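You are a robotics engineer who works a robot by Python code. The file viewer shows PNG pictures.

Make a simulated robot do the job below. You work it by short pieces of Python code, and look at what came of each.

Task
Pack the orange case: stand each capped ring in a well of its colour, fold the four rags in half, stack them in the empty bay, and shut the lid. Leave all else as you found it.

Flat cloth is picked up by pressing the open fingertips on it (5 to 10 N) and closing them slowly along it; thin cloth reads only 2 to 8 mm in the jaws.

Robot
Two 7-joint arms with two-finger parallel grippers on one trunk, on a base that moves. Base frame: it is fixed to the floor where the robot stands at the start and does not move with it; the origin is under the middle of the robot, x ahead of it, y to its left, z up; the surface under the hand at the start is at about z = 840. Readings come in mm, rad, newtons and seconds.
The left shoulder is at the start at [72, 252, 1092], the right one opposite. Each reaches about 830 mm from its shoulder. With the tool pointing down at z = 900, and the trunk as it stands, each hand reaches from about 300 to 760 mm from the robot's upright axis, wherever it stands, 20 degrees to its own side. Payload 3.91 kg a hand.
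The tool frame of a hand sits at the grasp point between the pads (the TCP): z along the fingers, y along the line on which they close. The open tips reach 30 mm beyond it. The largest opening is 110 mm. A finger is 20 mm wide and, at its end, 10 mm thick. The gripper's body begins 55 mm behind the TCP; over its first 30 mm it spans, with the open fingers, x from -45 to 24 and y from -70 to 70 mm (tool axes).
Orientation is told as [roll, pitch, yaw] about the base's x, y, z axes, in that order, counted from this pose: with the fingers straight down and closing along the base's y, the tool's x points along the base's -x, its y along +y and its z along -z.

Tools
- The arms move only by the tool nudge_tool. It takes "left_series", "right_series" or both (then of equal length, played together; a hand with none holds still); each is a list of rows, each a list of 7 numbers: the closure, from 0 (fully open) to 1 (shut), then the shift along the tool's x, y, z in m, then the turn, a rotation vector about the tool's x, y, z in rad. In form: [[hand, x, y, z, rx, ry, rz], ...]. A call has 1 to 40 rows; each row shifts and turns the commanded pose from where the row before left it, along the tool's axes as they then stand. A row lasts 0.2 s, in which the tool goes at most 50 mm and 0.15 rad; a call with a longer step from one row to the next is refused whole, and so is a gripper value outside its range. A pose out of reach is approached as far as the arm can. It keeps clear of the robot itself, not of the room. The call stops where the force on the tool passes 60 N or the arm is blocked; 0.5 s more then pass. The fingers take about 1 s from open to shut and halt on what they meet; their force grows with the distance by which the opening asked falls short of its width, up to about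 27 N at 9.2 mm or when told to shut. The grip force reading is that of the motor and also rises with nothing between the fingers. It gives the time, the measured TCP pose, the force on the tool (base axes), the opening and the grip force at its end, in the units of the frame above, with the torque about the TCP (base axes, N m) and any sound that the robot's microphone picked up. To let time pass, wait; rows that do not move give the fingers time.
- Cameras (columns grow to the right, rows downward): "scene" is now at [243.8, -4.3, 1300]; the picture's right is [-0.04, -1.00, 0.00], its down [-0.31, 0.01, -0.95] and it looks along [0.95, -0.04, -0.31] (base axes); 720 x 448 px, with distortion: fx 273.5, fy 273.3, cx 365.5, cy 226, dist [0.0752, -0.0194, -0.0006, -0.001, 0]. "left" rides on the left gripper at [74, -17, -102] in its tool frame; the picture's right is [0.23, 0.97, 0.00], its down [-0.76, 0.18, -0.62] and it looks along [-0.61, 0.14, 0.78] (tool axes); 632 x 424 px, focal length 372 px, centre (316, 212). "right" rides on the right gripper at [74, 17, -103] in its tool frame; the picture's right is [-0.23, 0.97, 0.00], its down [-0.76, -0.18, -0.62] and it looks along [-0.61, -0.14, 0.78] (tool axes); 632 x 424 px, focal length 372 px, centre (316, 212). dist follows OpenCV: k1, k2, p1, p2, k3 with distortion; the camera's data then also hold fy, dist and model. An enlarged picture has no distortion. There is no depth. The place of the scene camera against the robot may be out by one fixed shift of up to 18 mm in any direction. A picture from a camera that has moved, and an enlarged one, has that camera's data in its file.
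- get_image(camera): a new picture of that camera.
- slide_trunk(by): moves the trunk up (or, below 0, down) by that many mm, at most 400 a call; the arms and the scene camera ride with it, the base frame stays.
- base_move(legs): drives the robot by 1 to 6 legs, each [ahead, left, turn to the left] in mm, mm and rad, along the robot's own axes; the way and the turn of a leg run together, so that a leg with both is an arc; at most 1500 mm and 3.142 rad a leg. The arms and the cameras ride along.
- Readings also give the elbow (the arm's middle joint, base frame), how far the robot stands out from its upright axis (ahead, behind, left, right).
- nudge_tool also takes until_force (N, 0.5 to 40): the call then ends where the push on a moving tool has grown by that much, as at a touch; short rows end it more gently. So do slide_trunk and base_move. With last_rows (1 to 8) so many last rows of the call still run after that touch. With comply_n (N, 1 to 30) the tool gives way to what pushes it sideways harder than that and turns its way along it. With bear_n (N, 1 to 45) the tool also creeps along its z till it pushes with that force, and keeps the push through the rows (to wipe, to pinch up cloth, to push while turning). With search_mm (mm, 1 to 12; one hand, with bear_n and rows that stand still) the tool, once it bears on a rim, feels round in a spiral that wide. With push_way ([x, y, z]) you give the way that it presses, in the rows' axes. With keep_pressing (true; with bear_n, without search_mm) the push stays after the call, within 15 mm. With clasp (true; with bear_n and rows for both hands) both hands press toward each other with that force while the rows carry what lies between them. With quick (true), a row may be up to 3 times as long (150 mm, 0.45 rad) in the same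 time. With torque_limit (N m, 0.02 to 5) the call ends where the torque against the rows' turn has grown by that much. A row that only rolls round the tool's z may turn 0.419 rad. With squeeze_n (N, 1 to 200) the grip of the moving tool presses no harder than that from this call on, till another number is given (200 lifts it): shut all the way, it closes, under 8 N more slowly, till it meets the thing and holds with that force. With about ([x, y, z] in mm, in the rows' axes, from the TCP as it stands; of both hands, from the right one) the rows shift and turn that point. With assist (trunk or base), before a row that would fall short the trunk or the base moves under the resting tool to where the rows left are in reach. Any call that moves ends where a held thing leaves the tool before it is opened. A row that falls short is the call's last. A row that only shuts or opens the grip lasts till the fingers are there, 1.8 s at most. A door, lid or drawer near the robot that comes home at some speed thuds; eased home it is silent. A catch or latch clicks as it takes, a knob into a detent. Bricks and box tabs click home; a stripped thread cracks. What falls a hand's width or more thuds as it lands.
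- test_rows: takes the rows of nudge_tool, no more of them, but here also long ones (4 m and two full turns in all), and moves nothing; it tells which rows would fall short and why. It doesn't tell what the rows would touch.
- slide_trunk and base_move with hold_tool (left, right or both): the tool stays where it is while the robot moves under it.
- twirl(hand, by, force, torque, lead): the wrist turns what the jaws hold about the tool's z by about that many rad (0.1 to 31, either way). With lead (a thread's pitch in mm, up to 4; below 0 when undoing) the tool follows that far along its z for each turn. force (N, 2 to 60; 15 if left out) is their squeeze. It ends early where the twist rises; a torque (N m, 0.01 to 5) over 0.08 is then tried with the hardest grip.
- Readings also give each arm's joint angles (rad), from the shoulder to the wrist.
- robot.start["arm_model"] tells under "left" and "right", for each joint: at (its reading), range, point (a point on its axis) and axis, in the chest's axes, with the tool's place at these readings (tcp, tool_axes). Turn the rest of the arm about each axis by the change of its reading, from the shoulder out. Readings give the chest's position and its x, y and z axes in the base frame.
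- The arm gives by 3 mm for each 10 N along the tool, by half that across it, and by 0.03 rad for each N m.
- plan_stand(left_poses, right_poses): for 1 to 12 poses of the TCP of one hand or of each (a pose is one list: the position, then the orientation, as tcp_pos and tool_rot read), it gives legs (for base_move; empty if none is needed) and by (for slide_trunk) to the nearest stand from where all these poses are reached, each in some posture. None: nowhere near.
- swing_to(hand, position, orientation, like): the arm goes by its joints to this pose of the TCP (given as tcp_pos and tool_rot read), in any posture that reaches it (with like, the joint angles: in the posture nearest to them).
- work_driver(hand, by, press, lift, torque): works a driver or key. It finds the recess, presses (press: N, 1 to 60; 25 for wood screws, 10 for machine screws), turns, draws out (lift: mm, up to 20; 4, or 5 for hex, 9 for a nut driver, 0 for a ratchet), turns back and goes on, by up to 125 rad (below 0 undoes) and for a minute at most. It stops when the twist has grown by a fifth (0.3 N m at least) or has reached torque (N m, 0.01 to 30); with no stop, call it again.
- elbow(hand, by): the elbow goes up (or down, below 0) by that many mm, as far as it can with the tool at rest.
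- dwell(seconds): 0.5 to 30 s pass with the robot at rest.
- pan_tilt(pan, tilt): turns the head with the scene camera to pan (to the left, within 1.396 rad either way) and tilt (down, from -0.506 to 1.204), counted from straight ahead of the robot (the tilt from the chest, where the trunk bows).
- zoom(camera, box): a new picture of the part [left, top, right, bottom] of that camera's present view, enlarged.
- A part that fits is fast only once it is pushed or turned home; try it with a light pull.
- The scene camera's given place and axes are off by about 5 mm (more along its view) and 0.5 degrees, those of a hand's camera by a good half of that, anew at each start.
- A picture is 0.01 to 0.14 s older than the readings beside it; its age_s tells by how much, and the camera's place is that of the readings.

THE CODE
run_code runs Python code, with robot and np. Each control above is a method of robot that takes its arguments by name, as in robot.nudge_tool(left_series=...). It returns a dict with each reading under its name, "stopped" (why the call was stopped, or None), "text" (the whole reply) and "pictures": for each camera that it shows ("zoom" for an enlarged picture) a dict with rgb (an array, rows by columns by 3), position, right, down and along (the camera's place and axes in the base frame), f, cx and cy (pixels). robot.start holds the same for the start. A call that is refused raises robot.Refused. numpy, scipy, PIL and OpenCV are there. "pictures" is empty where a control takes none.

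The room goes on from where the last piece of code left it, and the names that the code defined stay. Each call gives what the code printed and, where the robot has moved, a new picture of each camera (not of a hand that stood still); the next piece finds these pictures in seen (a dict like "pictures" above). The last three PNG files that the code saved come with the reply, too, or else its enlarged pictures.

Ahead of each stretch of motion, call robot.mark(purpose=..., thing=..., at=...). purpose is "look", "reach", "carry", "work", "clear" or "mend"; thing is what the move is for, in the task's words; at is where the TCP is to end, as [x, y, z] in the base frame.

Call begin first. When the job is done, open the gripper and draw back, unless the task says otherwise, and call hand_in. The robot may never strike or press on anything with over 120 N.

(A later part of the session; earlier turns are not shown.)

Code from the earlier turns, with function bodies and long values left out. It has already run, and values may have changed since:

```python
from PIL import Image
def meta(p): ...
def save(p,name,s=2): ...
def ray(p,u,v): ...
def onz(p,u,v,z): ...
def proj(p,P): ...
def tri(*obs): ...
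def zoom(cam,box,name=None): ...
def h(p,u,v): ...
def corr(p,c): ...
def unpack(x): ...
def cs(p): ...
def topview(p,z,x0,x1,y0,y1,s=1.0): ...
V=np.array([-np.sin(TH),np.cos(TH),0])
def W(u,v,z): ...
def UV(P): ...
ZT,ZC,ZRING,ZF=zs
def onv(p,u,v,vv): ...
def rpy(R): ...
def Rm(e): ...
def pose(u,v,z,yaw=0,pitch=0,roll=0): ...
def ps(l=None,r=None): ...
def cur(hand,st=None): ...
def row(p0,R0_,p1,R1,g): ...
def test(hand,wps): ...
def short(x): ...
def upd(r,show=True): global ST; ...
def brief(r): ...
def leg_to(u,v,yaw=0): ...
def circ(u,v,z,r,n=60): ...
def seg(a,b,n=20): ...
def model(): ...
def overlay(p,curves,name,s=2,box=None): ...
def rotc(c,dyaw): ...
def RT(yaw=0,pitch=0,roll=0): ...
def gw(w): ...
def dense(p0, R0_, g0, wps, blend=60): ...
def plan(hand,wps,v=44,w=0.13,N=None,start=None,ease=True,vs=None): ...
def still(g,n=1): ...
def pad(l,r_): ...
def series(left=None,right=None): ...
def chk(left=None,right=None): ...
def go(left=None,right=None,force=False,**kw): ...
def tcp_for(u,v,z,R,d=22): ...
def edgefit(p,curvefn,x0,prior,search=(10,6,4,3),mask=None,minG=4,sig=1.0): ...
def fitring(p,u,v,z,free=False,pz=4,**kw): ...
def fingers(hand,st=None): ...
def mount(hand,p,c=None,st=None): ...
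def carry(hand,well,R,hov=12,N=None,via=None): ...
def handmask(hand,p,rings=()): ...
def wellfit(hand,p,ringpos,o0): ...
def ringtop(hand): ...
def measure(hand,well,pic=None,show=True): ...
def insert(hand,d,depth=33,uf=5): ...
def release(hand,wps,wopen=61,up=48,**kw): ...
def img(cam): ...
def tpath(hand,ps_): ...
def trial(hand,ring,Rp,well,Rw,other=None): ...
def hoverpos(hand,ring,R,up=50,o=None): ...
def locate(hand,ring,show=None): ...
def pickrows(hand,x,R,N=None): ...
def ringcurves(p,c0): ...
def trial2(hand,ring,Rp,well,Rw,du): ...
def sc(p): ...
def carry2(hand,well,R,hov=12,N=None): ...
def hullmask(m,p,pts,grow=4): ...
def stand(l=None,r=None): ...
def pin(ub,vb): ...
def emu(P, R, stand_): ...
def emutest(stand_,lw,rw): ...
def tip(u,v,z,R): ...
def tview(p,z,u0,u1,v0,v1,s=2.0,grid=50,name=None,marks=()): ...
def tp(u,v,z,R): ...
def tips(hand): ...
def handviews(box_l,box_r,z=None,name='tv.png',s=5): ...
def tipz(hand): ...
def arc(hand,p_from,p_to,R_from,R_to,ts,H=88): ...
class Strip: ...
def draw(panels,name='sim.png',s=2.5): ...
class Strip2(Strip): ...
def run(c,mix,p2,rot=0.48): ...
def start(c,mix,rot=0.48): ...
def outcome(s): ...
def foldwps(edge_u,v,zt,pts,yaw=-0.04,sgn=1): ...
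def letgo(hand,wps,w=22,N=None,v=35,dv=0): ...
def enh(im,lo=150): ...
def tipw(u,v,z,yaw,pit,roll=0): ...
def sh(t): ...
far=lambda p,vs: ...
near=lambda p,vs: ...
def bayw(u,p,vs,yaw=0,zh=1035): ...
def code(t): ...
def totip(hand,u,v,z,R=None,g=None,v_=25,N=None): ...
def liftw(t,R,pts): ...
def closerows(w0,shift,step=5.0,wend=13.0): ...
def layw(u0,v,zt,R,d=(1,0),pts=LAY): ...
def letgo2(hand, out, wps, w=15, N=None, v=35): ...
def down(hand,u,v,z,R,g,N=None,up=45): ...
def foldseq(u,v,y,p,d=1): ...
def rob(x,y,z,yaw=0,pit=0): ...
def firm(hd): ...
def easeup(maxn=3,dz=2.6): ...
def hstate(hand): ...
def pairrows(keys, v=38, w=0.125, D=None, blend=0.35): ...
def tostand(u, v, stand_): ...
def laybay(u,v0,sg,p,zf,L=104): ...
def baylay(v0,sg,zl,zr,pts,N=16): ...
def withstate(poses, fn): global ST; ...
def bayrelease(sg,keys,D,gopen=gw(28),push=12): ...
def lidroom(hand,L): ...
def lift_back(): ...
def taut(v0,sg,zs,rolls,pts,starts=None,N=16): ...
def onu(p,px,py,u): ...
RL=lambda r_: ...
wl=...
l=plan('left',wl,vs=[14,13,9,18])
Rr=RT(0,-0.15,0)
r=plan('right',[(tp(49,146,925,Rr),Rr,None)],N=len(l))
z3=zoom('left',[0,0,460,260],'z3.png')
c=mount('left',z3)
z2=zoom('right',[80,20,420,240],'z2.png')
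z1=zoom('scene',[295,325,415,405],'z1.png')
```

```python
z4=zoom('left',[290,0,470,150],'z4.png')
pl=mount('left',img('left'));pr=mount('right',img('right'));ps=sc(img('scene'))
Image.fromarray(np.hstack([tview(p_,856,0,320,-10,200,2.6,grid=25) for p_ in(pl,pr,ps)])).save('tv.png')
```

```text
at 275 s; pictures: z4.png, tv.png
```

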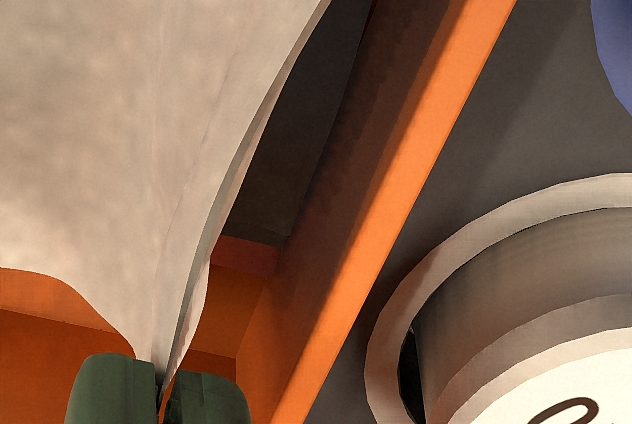

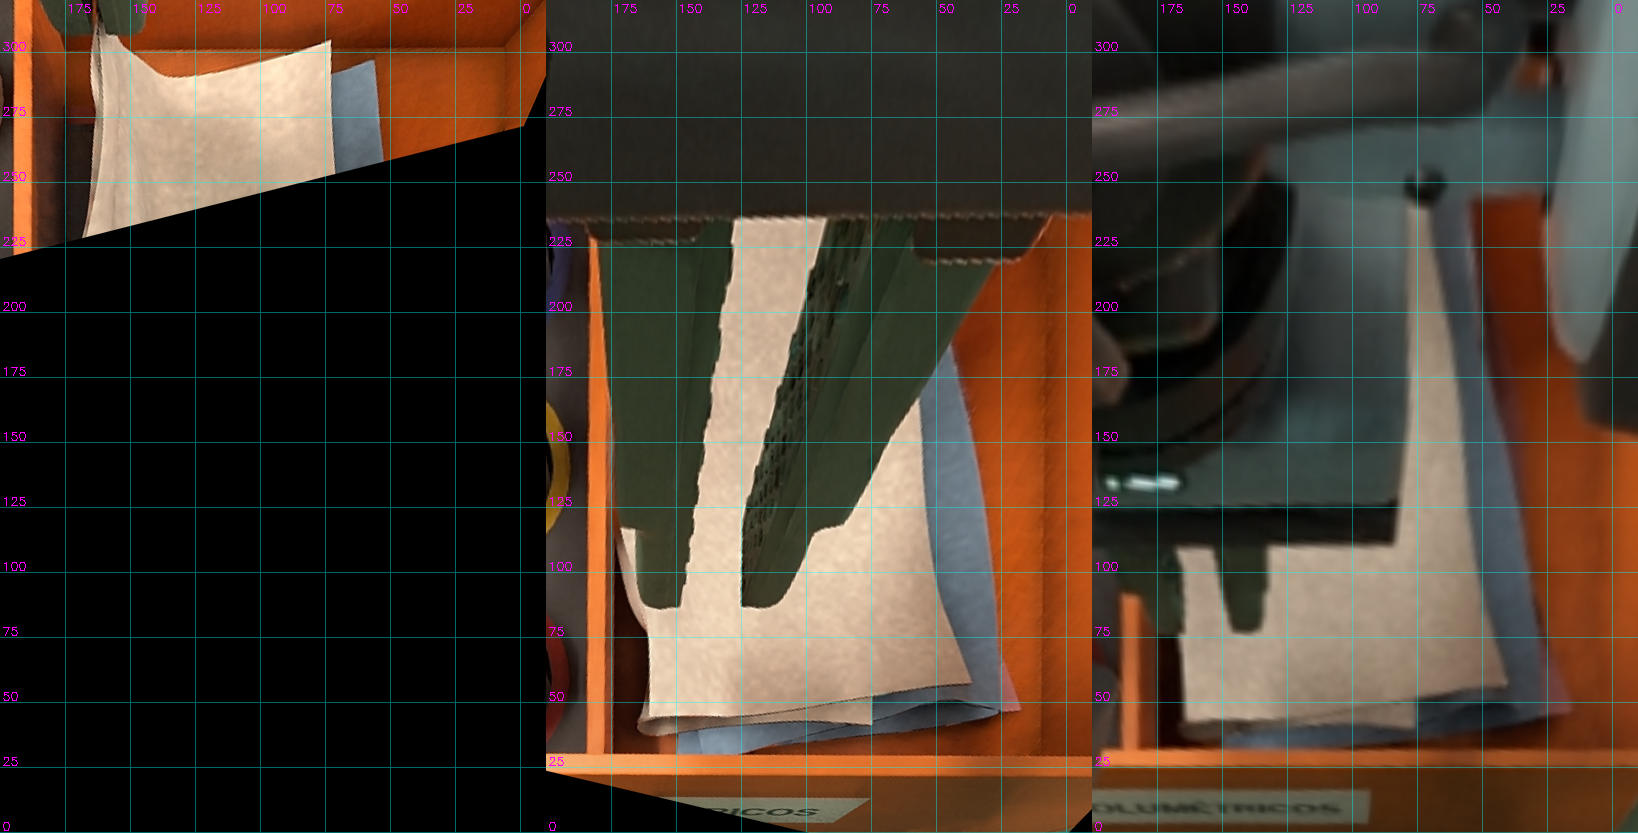

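```python
R0_=RL(0)
l=plan('left',[(tp(266,147,872,R0_),R0_,None)],v=16)
robot.mark(purpose='mend',thing='stack of rags',at=[float(x) for x in tp(266,116,868,R0_)])
res=go(l,None)
res=go(still(1.0,3)+[[1.0,0,-0.031/5,0,0,0,0]]*5,None,bear_n=2)
print(hstate('left'))
pl=mount('left',img('left'));pr=mount('right',img('right'));ps=sc(img('scene'))
Image.fromarray(np.hstack([tview(p_,856,0,320,-10,200,2.6,grid=25) for p_ in(pl,pr,ps)])).save('tv.png')
```

```text
-- t: 276.4 | left joints allow a turn about the tool's z of: [1.047, -5.411]
  left uvz [257.1 146.9 901.1] rpy [ 0.005 -0.3    0.001] F [0.4, -0.3, 1.8] w 2.0 gf 27.3 q [ 2.11  0.33 -1.62  1.37 -1.83  1.41 -1.96]
  right uvz [ 43.9 146.3 954.9] rpy [-0.003 -0.15   0.001] F [-0.1, 0.3, 0.2] w 13.8 gf 0.1 q [ 2.26  0.08 -1.59  1.78 -1.56  1.53 -1.56]
  base [-379.5  130.6] -0.112 chest [271.1, 121.5, 1104.9]
-- t: 278.4 | left joints allow a turn about the tool's z of: [1.047, -5.411]
  left uvz [256.9 116.  899.2] rpy [ 0.007 -0.3   -0.001] F [0.5, 0.6, 1.5] w 2.0 gf 27.3 q [ 2.1   0.24 -1.62  1.29 -1.83  1.41 -1.95]
  right uvz [ 43.9 146.3 954.9] rpy [-0.003 -0.15   0.001] F [-0.1, 0.2, 0.1] w 13.8 gf 0.1 q [ 2.26  0.08 -1.59  1.78 -1.56  1.53 -1.56]
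  base [-379.5  130.6] -0.112 chest [271.1, 121.5, 1104.9]
[265.8    116.2    870.5     -0.0005  -0.3      0.007 ]
at 278 s; pictures: scene, left, tv.png
```

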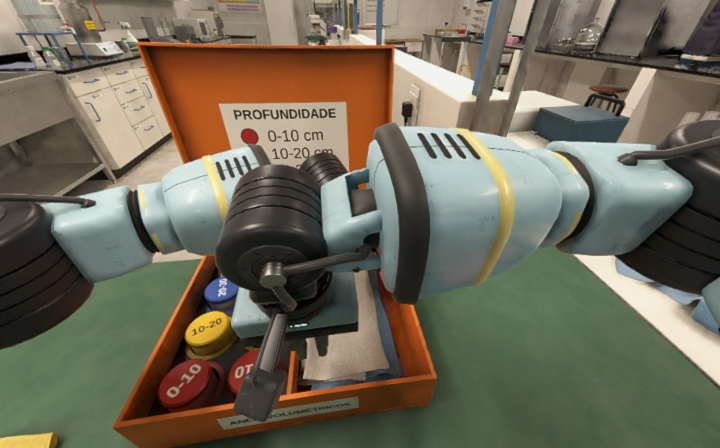

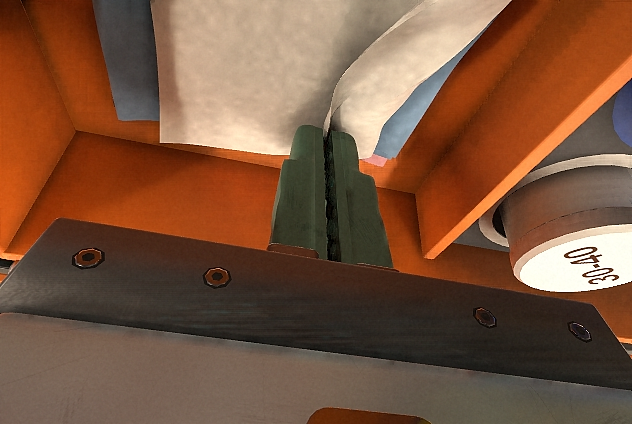

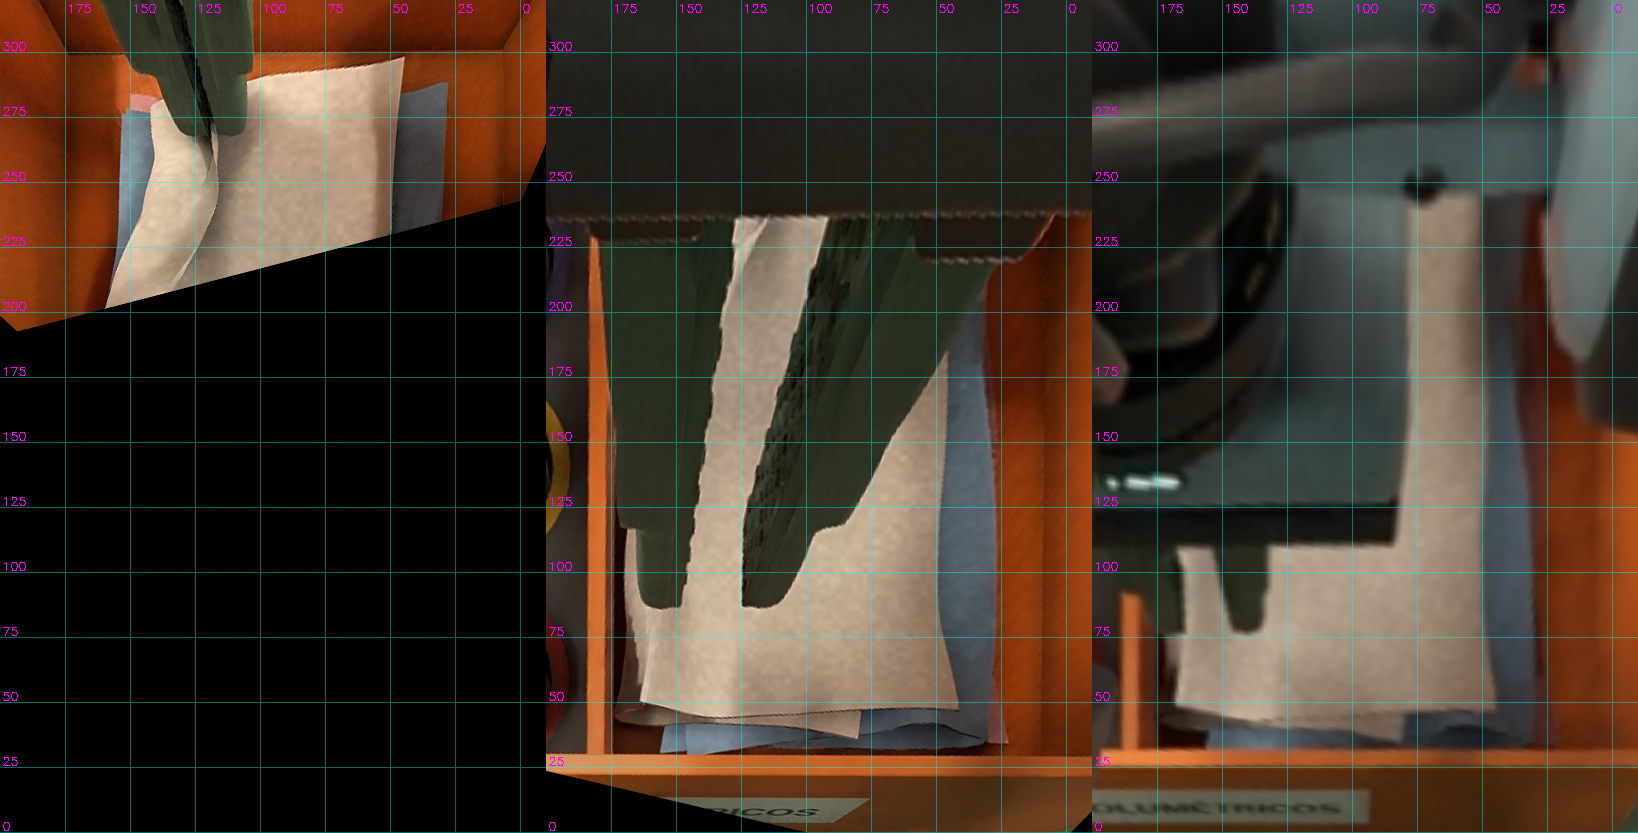

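```python
l=plan('left',[(tp(266,121,886,R0_),R0_,None,6),(tp(267,156,895,R0_),R0_,None)],vs=[9,11])
robot.mark(purpose='work',thing='white rag',at=[float(x) for x in tp(267,156,895,R0_)])
res=go(l,None)
z3=zoom('left',[0,0,460,260],'z3.png')
```

```text
-- t: 280.7 | left joints allow a turn about the tool's z of: [1.047, -5.411]
  left uvz [257.8 155.5 923.7] rpy [-0.003 -0.3    0.002] F [0.2, 0.0, 0.1] w 2.0 gf 27.4 q [ 2.14  0.35 -1.6   1.39 -1.81  1.44 -1.97]
  right uvz [ 44.1 146.3 954.8] rpy [-0.003 -0.15   0.001] F [-0.2, 0.3, 0.2] w 13.8 gf 0.2 q [ 2.26  0.08 -1.59  1.78 -1.56  1.53 -1.56]
  base [-379.5  130.6] -0.112 chest [271.3, 121.5, 1104.9]
at 281 s; pictures: scene, left, z3.png
```

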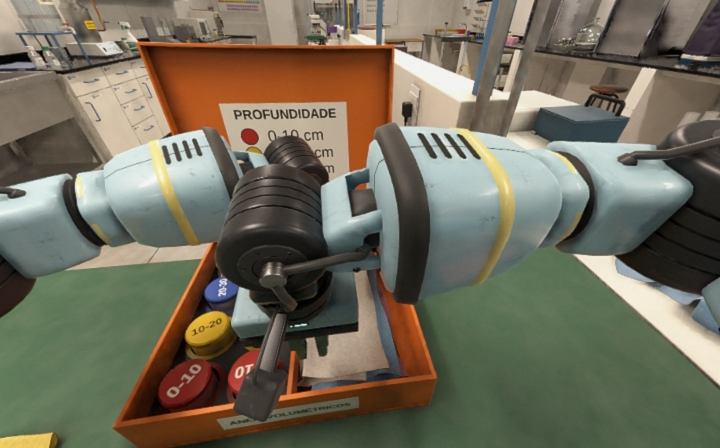

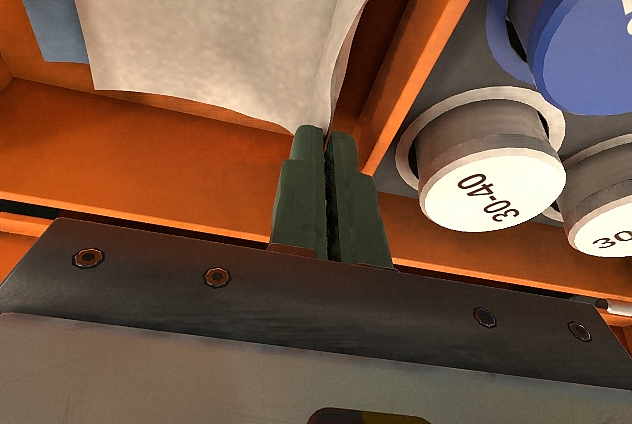

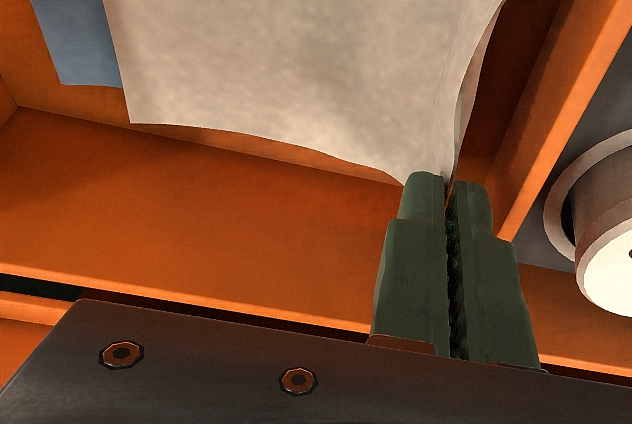

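```python
g=gw(18)
p0,R=cur('left');p1=p0-V*3+[0,0,1];p2=p1+V*3+[0,0,12];p3=p2+V*2+[0,0,18]
l=[row(p0,R,p1,R,g)]+still(g,1)+[row(p1,R,p2,R,g),row(p2,R,p3,R,g)]
robot.mark(purpose='clear',thing='white rag',at=[float(x) for x in p3])
res=go(l,None)
z3=zoom('left',[0,0,460,260],'z3.png')
pl=mount('left',img('left'));pr=mount('right',img('right'));ps=sc(img('scene'))
Image.fromarray(np.hstack([tview(p_,858,0,320,-10,200,2.6,grid=25) for p_ in(pl,pr,ps)])).save('tv.png')
```

```text
-- t: 281.9 | left joints allow a turn about the tool's z of: [0.873, -5.236]
  left uvz [257.9 157.3 954.6] rpy [-0.003 -0.3    0.002] F [0.4, 0.0, 0.1] w 18.0 gf 0.1 q [ 2.18  0.36 -1.57  1.39 -1.77  1.48 -1.99]
  right uvz [ 43.9 146.3 954.9] rpy [-0.003 -0.15   0.001] F [-0.2, 0.3, 0.1] w 13.8 gf 0.1 q [ 2.26  0.08 -1.59  1.78 -1.56  1.53 -1.56]
  base [-379.5  130.6] -0.112 chest [271.0, 121.5, 1104.9]
at 282 s; pictures: scene, left, z3.png, tv.png
```

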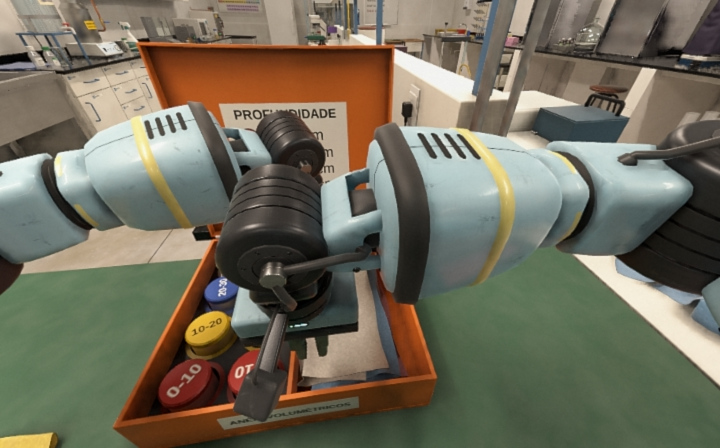

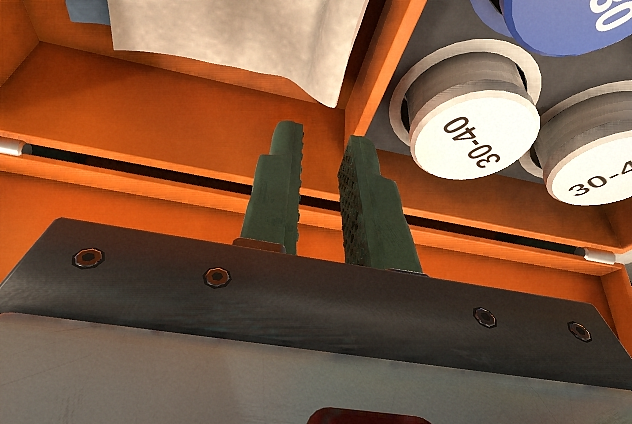

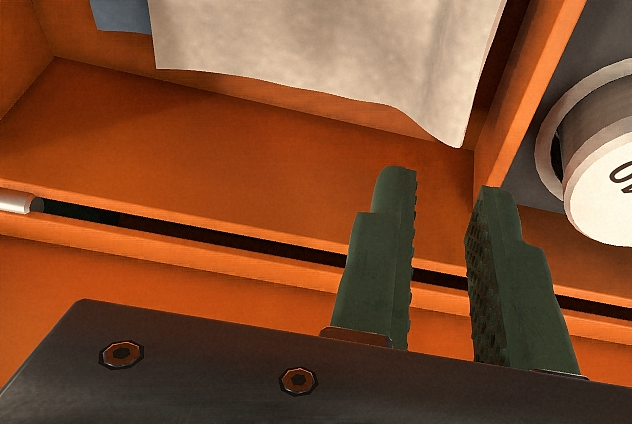

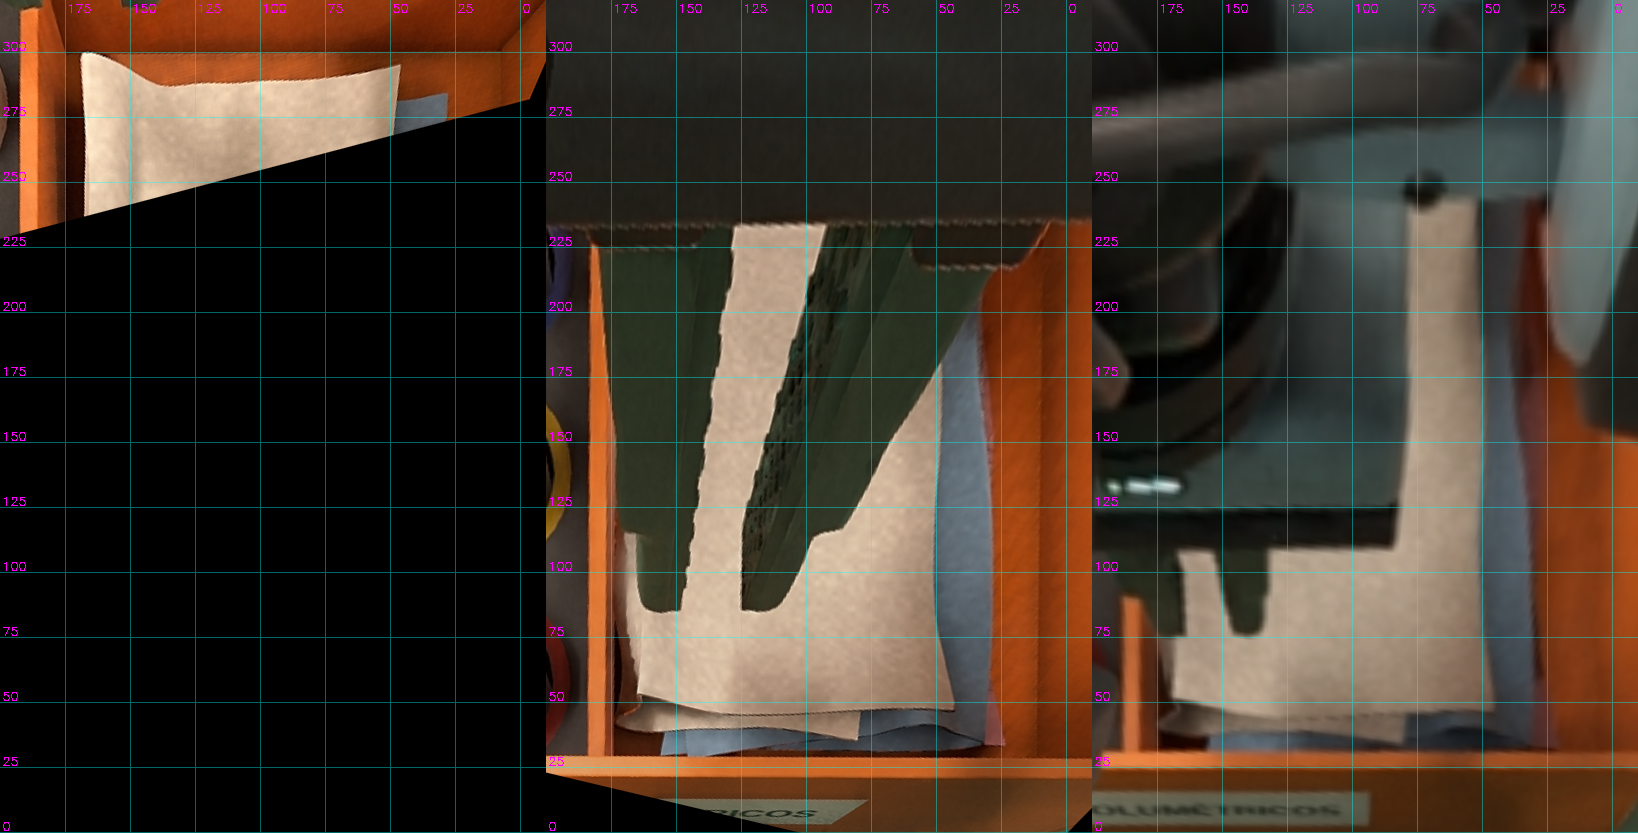

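```python
z1=zoom('scene',[290,335,410,405],'z1.png')
z2=zoom('right',[130,20,400,200],'z2.png')
```

```text
at 282 s; pictures: z1.png, z2.png
```

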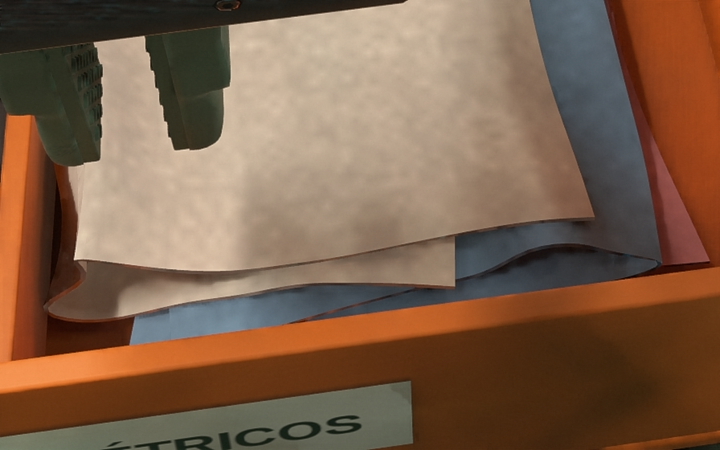

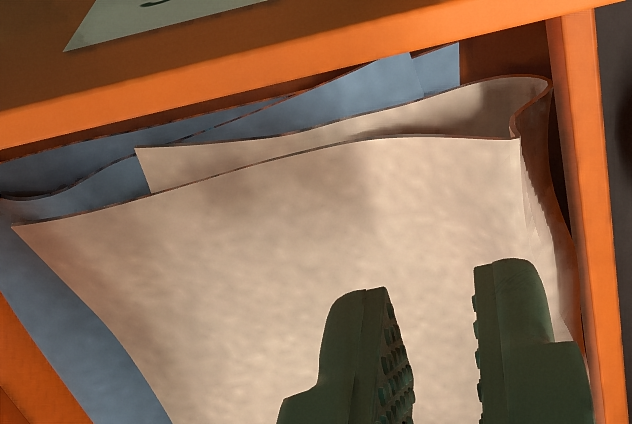

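```python
SL=(-360,390,0.2)
c_,dth=tostand(19,583,SL);print(c_,dth)
keys=[(150,156,958,-np.pi+0.06,(0.05,0.05),(-0.3,-0.15)),(c_[0],c_[1],958,-np.pi/2-dth,(1.55-dth,1.4-dth),(-0.08,-0.15))]
l,r=pairrows(keys,D=224,v=44,w=0.14)
for x in(l,r):
    for q in x: q[0]=gw(28)
print(len(l),chk(l,r))
L=leg_to(*SL);print(L)
```

```text
[ 40.4 198.1] 0.3115088527343524
11 every row is in reach
[31.116170970585962, 259.36983706595845, 0.3115088527343524]
at 282 s; pictures: scene
```

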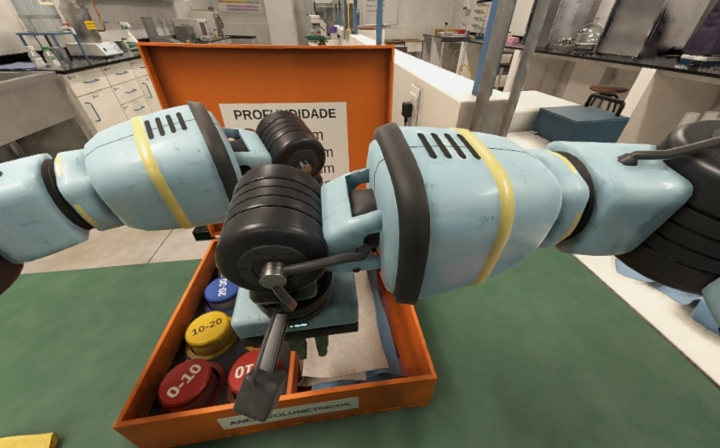

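```python
robot.mark(purpose='reach',thing='yellow rag',at=[float(x) for x in W(18,695,885)])
res=go(l,r)
zoom('scene',[270,230,460,410],'z1.png')
print(lidroom('left',np.array(L)),lidroom('right',np.array(L)))
res=robot.base_move(legs=[leg_to(*SL)]);upd(res);print(res['stopped'])
print(hstate('left'),hstate('right'))
ps=sc(img('scene'))
tview(ps,ZT+4,-140,80,420,750,3,grid=20,name='tv.png')
handviews((-120,80,600,750),(-120,80,420,570),z=ZT+4,name='tv2.png',s=4)
```

```text
-- t: 284.4 | left joints allow a turn about the tool's z of: [2.443, -3.491] | right joints allow a turn about the tool's z of: [5.934, -0.349]
  left uvz [ 74.1 302.4 989.2] rpy [ 0.    -0.077  1.242] F [0.1, -0.2, -0.1] w 28.0 gf 0.1 q [ 2.24  0.87 -1.48  2.1  -1.42  1.76 -0.54]
  right uvz [  4.   87.  985.4] rpy [ 0.    -0.155  1.085] F [-0.1, 0.2, 0.2] w 27.8 gf 0.1 q [ 2.21  0.34 -1.44  2.04 -1.47  1.53 -2.62]
  base [-379.5  130.6] -0.112 chest [271.0, 121.6, 1106.4]
170.77499999999998 219.819
-- t: 287.4
  left uvz [ 19.6 692.7 989.3] rpy [ 0.002 -0.077  1.551] F [0.0, 0.1, -0.1] w 28.0 gf 0.1 q [ 2.24  0.87 -1.48  2.1  -1.42  1.76 -0.55]
  right uvz [ 18.5 466.1 986.1] rpy [ 0.002 -0.154  1.402] F [-0.2, -0.1, 0.3] w 27.8 gf 0.1 q [ 2.21  0.33 -1.44  2.04 -1.47  1.54 -2.63]
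  base [-360.8  389. ] 0.197 chest [369.2, 379.2, 1106.5]
None
[ 19.6    695.     959.4      1.5515  -0.077    0.002 ] [ 19.2    470.7    956.5      1.4025  -0.154    0.002 ]
at 287 s; pictures: scene, right, left, z1.png, tv.png, tv2.png
```

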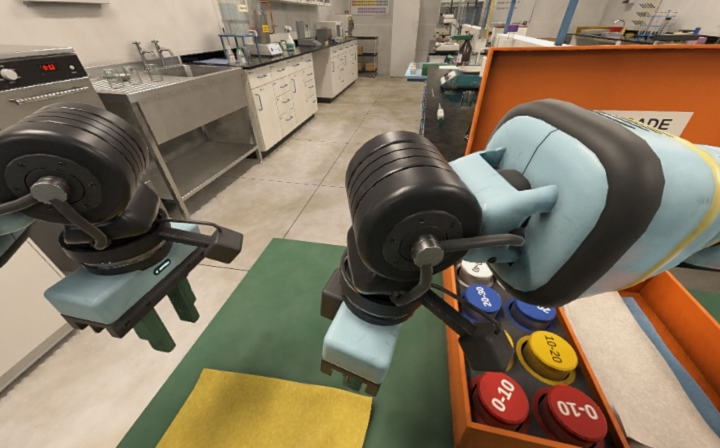

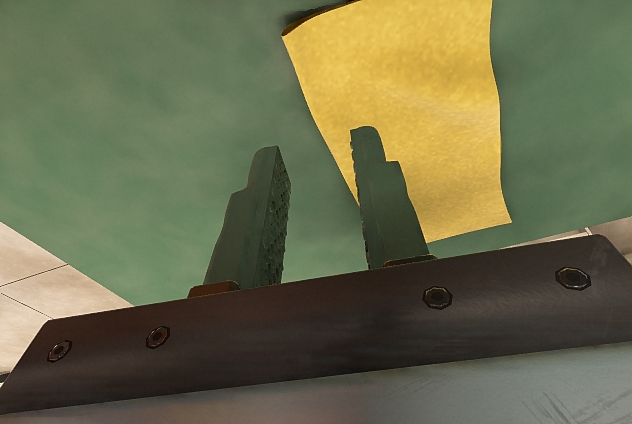

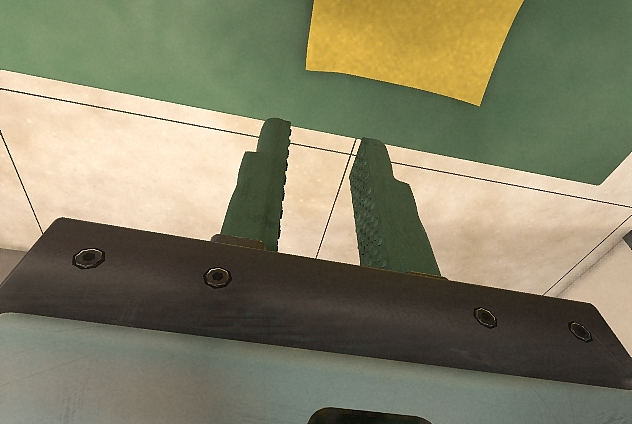

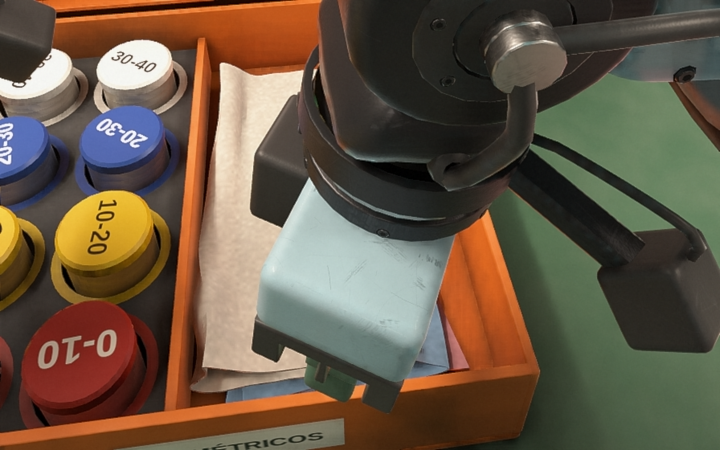

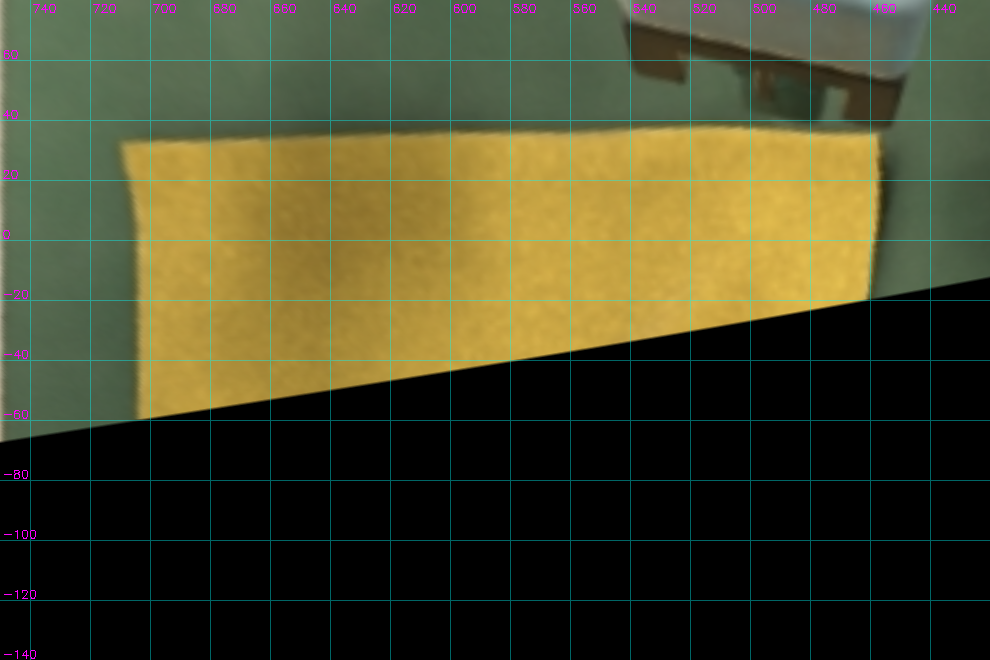

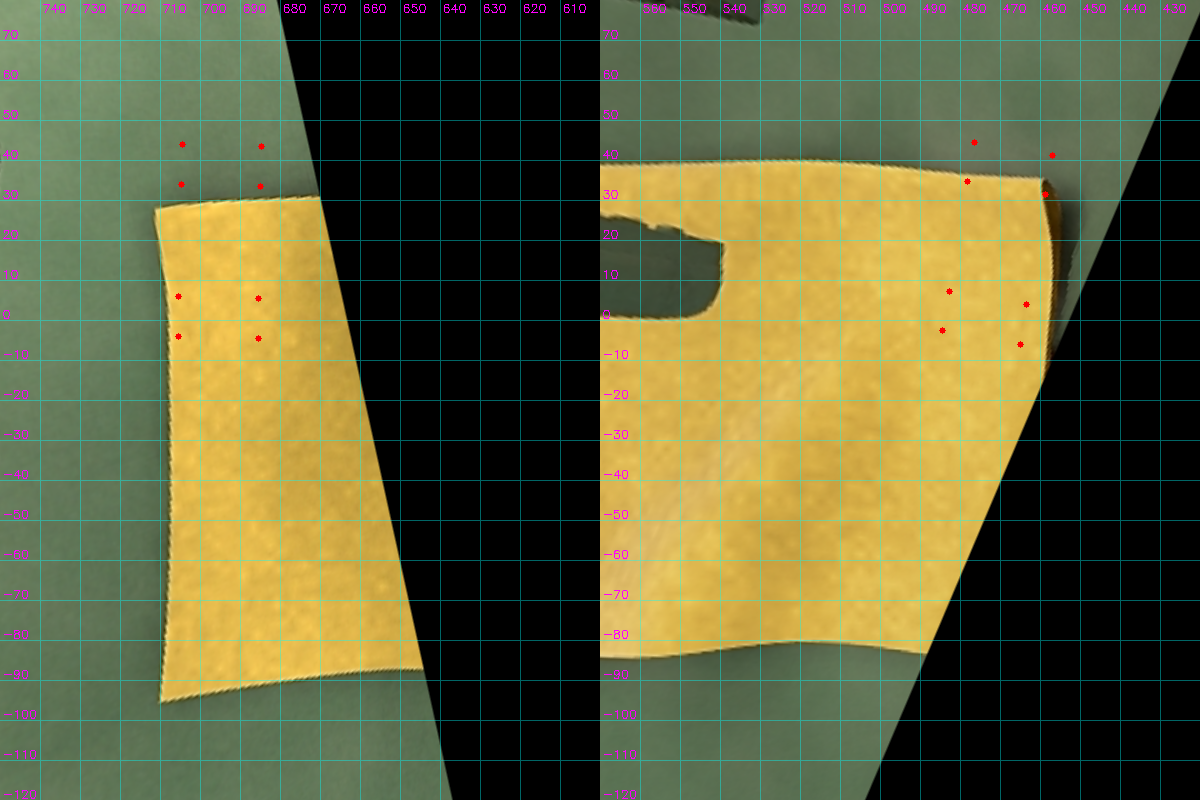

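```python
RLy=RT(1.57,-0.08);RRy=RT(1.43,-0.15)
l=plan('left',[(tp(20,692,882,RLy),RLy,None,10),(tp(20,692,855,RLy),RLy,None)],vs=[36,16])
r=plan('right',[(tp(25.5,471,879,RRy),RRy,None,10),(tp(25.5,471,851,RRy),RRy,None)],vs=[36,16],N=len(l))
print(len(l),len(r))
robot.mark(purpose='reach',thing='yellow rag',at=[float(x) for x in tp(20,692,855,RLy)])
res=go(l,r)
print(hstate('left'),hstate('right'))
handviews((-30,70,650,740),(-30,70,430,520),z=ZT+8,name='tv2.png',s=6)
```

```text
6 6
-- t: 289.5 | left joints allow a turn about the tool's z of: [2.443, -3.491] | right joints allow a turn about the tool's z of: [5.76, -0.349]
  left uvz [ 19.5 690.2 884.4] rpy [ 0.002 -0.077  1.57 ] F [0.0, 0.1, 0.1] w 28.0 gf 0.1 q [ 2.07  0.87 -1.61  2.13 -1.65  1.6  -0.51]
  right uvz [ 25.1 466.1 880.2] rpy [ 0.002 -0.15   1.423] F [-0.3, 0.0, 0.4] w 27.8 gf 0.1 q [ 2.04  0.35 -1.6   2.04 -1.71  1.42 -2.67]
  base [-360.9  389.4] 0.197 chest [369.8, 380.1, 1105.5]
[ 19.5    692.5    854.5      1.5705  -0.077    0.002 ] [ 25.7    470.5    850.5      1.4235  -0.15     0.002 ]
at 290 s; pictures: scene, right, left, tv2.png
```

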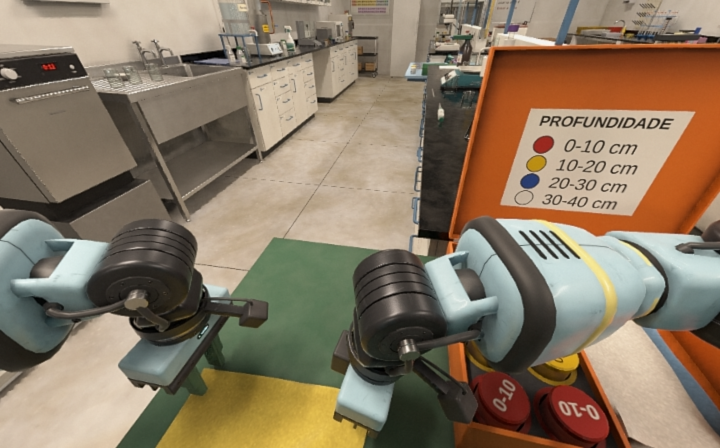

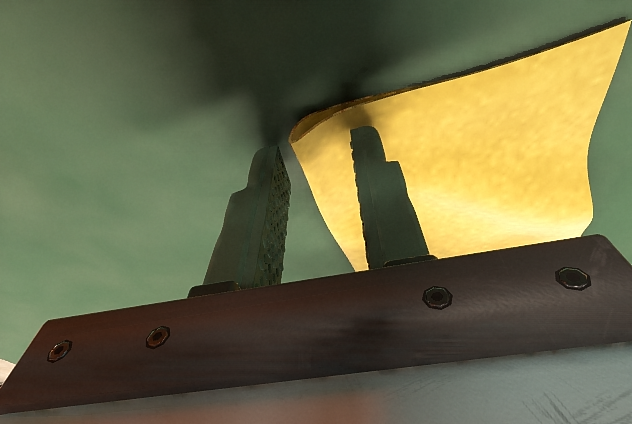

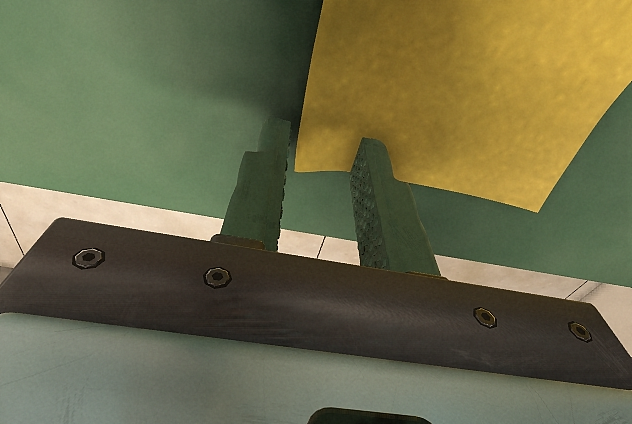

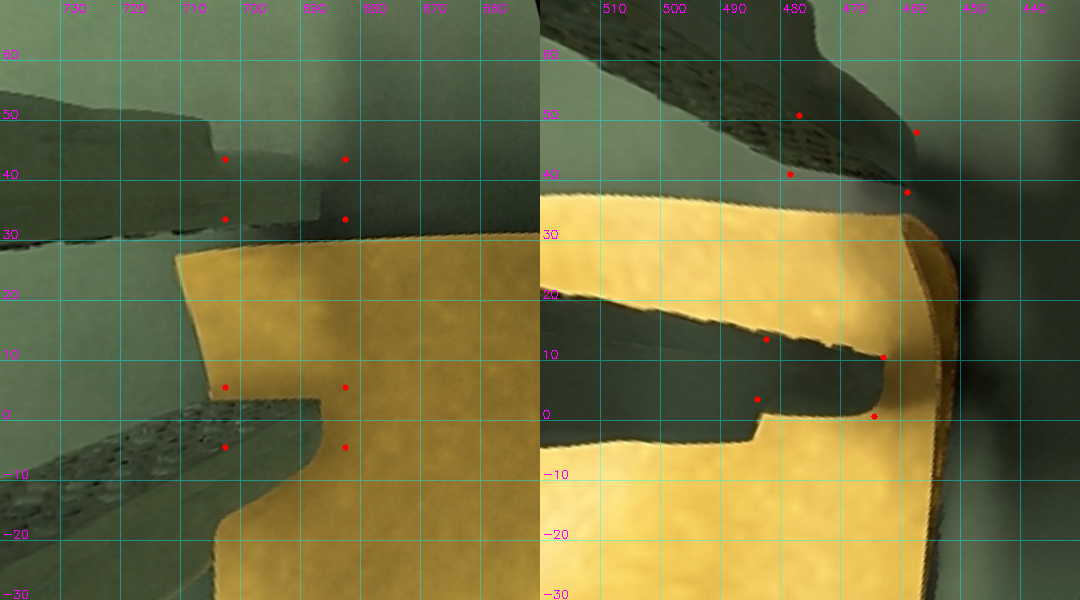

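```python
g=gw(28)
rows=still(g,4)+closerows(28,12)
robot.mark(purpose='reach',thing='yellow rag',at=[float(x) for x in tp(8,692,847,RLy)])
res=go([list(x) for x in rows],[list(x) for x in rows],bear_n=4)
ok=easeup(dz=2.6);print(ok,hstate('left'),hstate('right'))
zoom('left',[200,60,460,230],'z3.png');zoom('right',[200,30,460,200],'z2.png')
```

```text
-- t: 292.1 | left_mean force: [3.07, -0.86, 4.21] | right_mean force: [2.3, -0.85, 3.86] | left joints allow a turn about the tool's z of: [2.443, -3.491] | right joints allow a turn about the tool's z of: [5.76, -0.349]
  left uvz [  8.5 690.8 877.1] rpy [-0.004 -0.075  1.573] F [2.3, 0.0, 2.8] w 2.5 gf 27.4 q [ 2.05  0.9  -1.62  2.17 -1.68  1.59 -0.48]
  right uvz [ 13.9 468.9 874.3] rpy [-0.002 -0.154  1.432] F [2.0, -0.7, 3.1] w 3.2 gf 3.2 q [ 2.02  0.33 -1.61  2.06 -1.74  1.42 -2.63]
  base [-360.9  389.4] 0.199 chest [369.9, 380.0, 1105.4]
-- t: 293.1 | left_mean force: [2.16, -0.17, 2.71] | right_mean force: [0.03, -0.01, 0.56] | right joints allow a turn about the tool's z of: [5.76, -0.349]
  left uvz [  8.4 690.8 877.1] rpy [-0.002 -0.075  1.572] F [2.1, -0.2, 2.6] w 2.5 gf 26.9 q [ 2.05  0.9  -1.62  2.17 -1.68  1.59 -0.48]
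  right uvz [ 12.8 468.4 875.6] rpy [-0.002 -0.152  1.432] F [0.0, 0.0, 0.5] w 2.2 gf 27.5 q [ 2.02  0.33 -1.61  2.07 -1.73  1.42 -2.63]
  base [-360.9  389.4] 0.197 chest [369.8, 380.1, 1105.5]
True [  8.4    693.     847.2      1.5725  -0.075   -0.002 ] [ 13.5    472.9    845.9      1.4325  -0.152   -0.002 ]
at 293 s; pictures: scene, right, left, z3.png, z2.png
```

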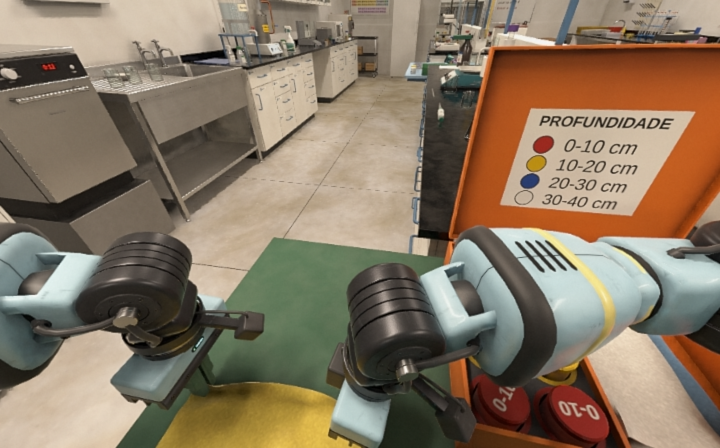

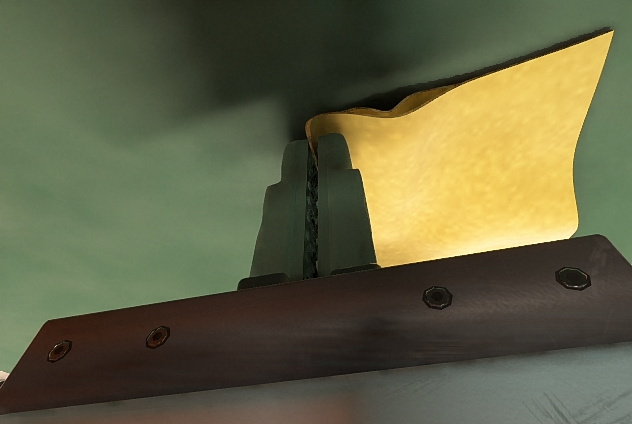

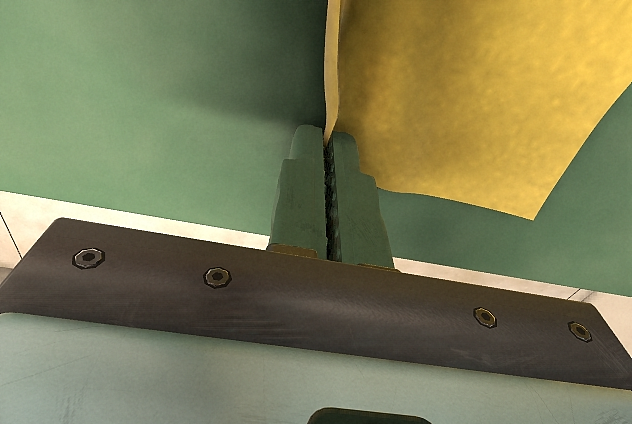

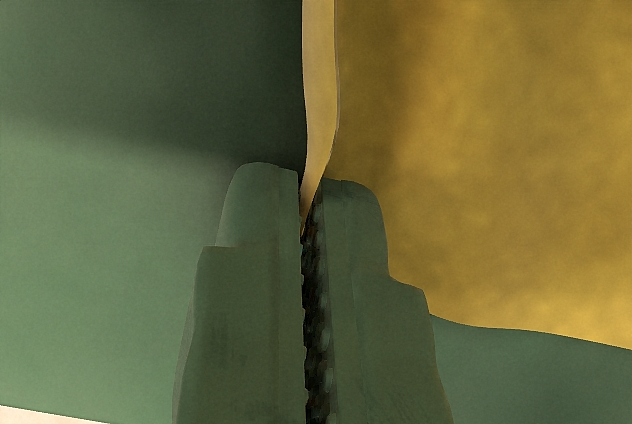

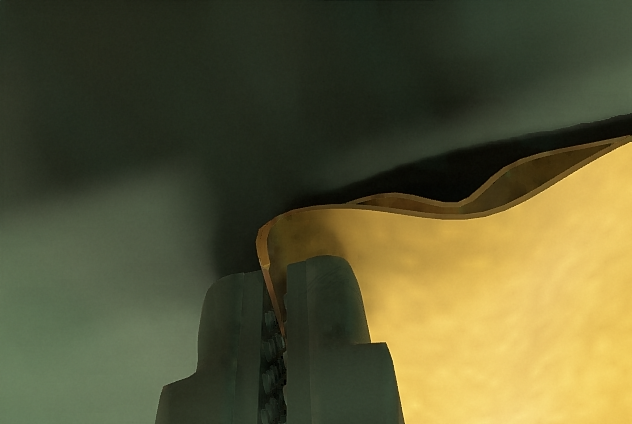

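```python
SBL=(-380,132,-0.115)
c_,dth=tostand(135,150,SBL);print(c_,dth)
keys=[(8,583,900,-np.pi/2+0.01,(1.55,1.41),(-.08,-.15)),(35,580,978,-np.pi/2-.15,(1.4,1.25),(-.12,-.15)),(c_[0]-25,c_[1]+5,1035,-np.pi+.45-dth,(.45-dth,.38-dth),(-.25,-.15)),(c_[0],c_[1],1042,-np.pi-dth,(-dth,-dth-.05),(-.3,-.15))]
l,r=pairrows(keys,D=221,v=34,w=0.12)
print(len(l),chk(l,r))
R_l=RT(-dth,-.3);ph=-np.pi-dth
ends={'left':(tp(c_[0]-110.5*np.cos(ph),c_[1]-110.5*np.sin(ph),1043.5,R_l),R_l),'right':cur('right')}
print(withstate(ends,lambda:lidroom('left',np.array(leg_to(*SBL)))))
```

```text
[123.7 564.9] -0.31249114726564764
15 every row is in reach
47.31
at 293 s; pictures: scene
```

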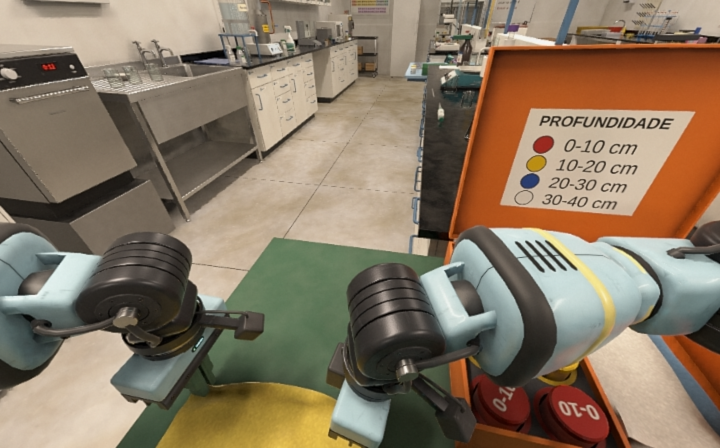

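```python
c_,dth=tostand(152,150,SBL);print(c_,dth)
keys=[(8,583,900,-np.pi/2+0.01,(1.55,1.41),(-.08,-.15)),(35,580,978,-np.pi/2-.15,(1.4,1.25),(-.12,-.15)),(c_[0]-28,c_[1]+2,1035,-np.pi+.45-dth,(.45-dth,.38-dth),(-.25,-.15)),(c_[0],c_[1],1042,-np.pi-dth,(-dth,-dth-.05),(-.3,-.15))]
l,r=pairrows(keys,D=221,v=34,w=0.12)
print(len(l),chk(l,r))
robot.mark(purpose='carry',thing='yellow rag',at=[float(x) for x in W(262,150,1070)])
res=go(l,r)
print(hstate('left'),hstate('right'),lidroom('left',np.array(leg_to(*SBL))))
zoom('scene',[200,230,440,420],'z1.png')
```

```text
[139.8 570.1] -0.31249114726564764
15 every row is in reach
-- t: 296.5 | left joints allow a turn about the tool's z of: [0.873, -5.061] | right joints allow a turn about the tool's z of: [4.712, -1.396]
  left uvz [ 235.7  600.3 1069.6] rpy [ 0.004 -0.298  0.312] F [-1.5, 0.1, 0.1] w 2.2 gf 27.0 q [ 2.36  0.29 -1.52  1.27 -1.63  1.64 -2.06]
  right uvz [  31.5  535.7 1069.5] rpy [-0.003 -0.147  0.263] F [1.5, 0.0, 0.4] w 2.2 gf 27.1 q [ 2.44  0.06 -1.43  1.67 -1.36  1.69 -1.57]
  base [-360.9  389.4] 0.197 chest [369.3, 380.6, 1106.7]
[ 244.1     603.1    1040.9       0.3125   -0.298     0.004 ] [  35.7     536.8    1039.8       0.2635   -0.147    -0.003 ] 31.10699999999997
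at 297 s; pictures: scene, right, left, z1.png
```

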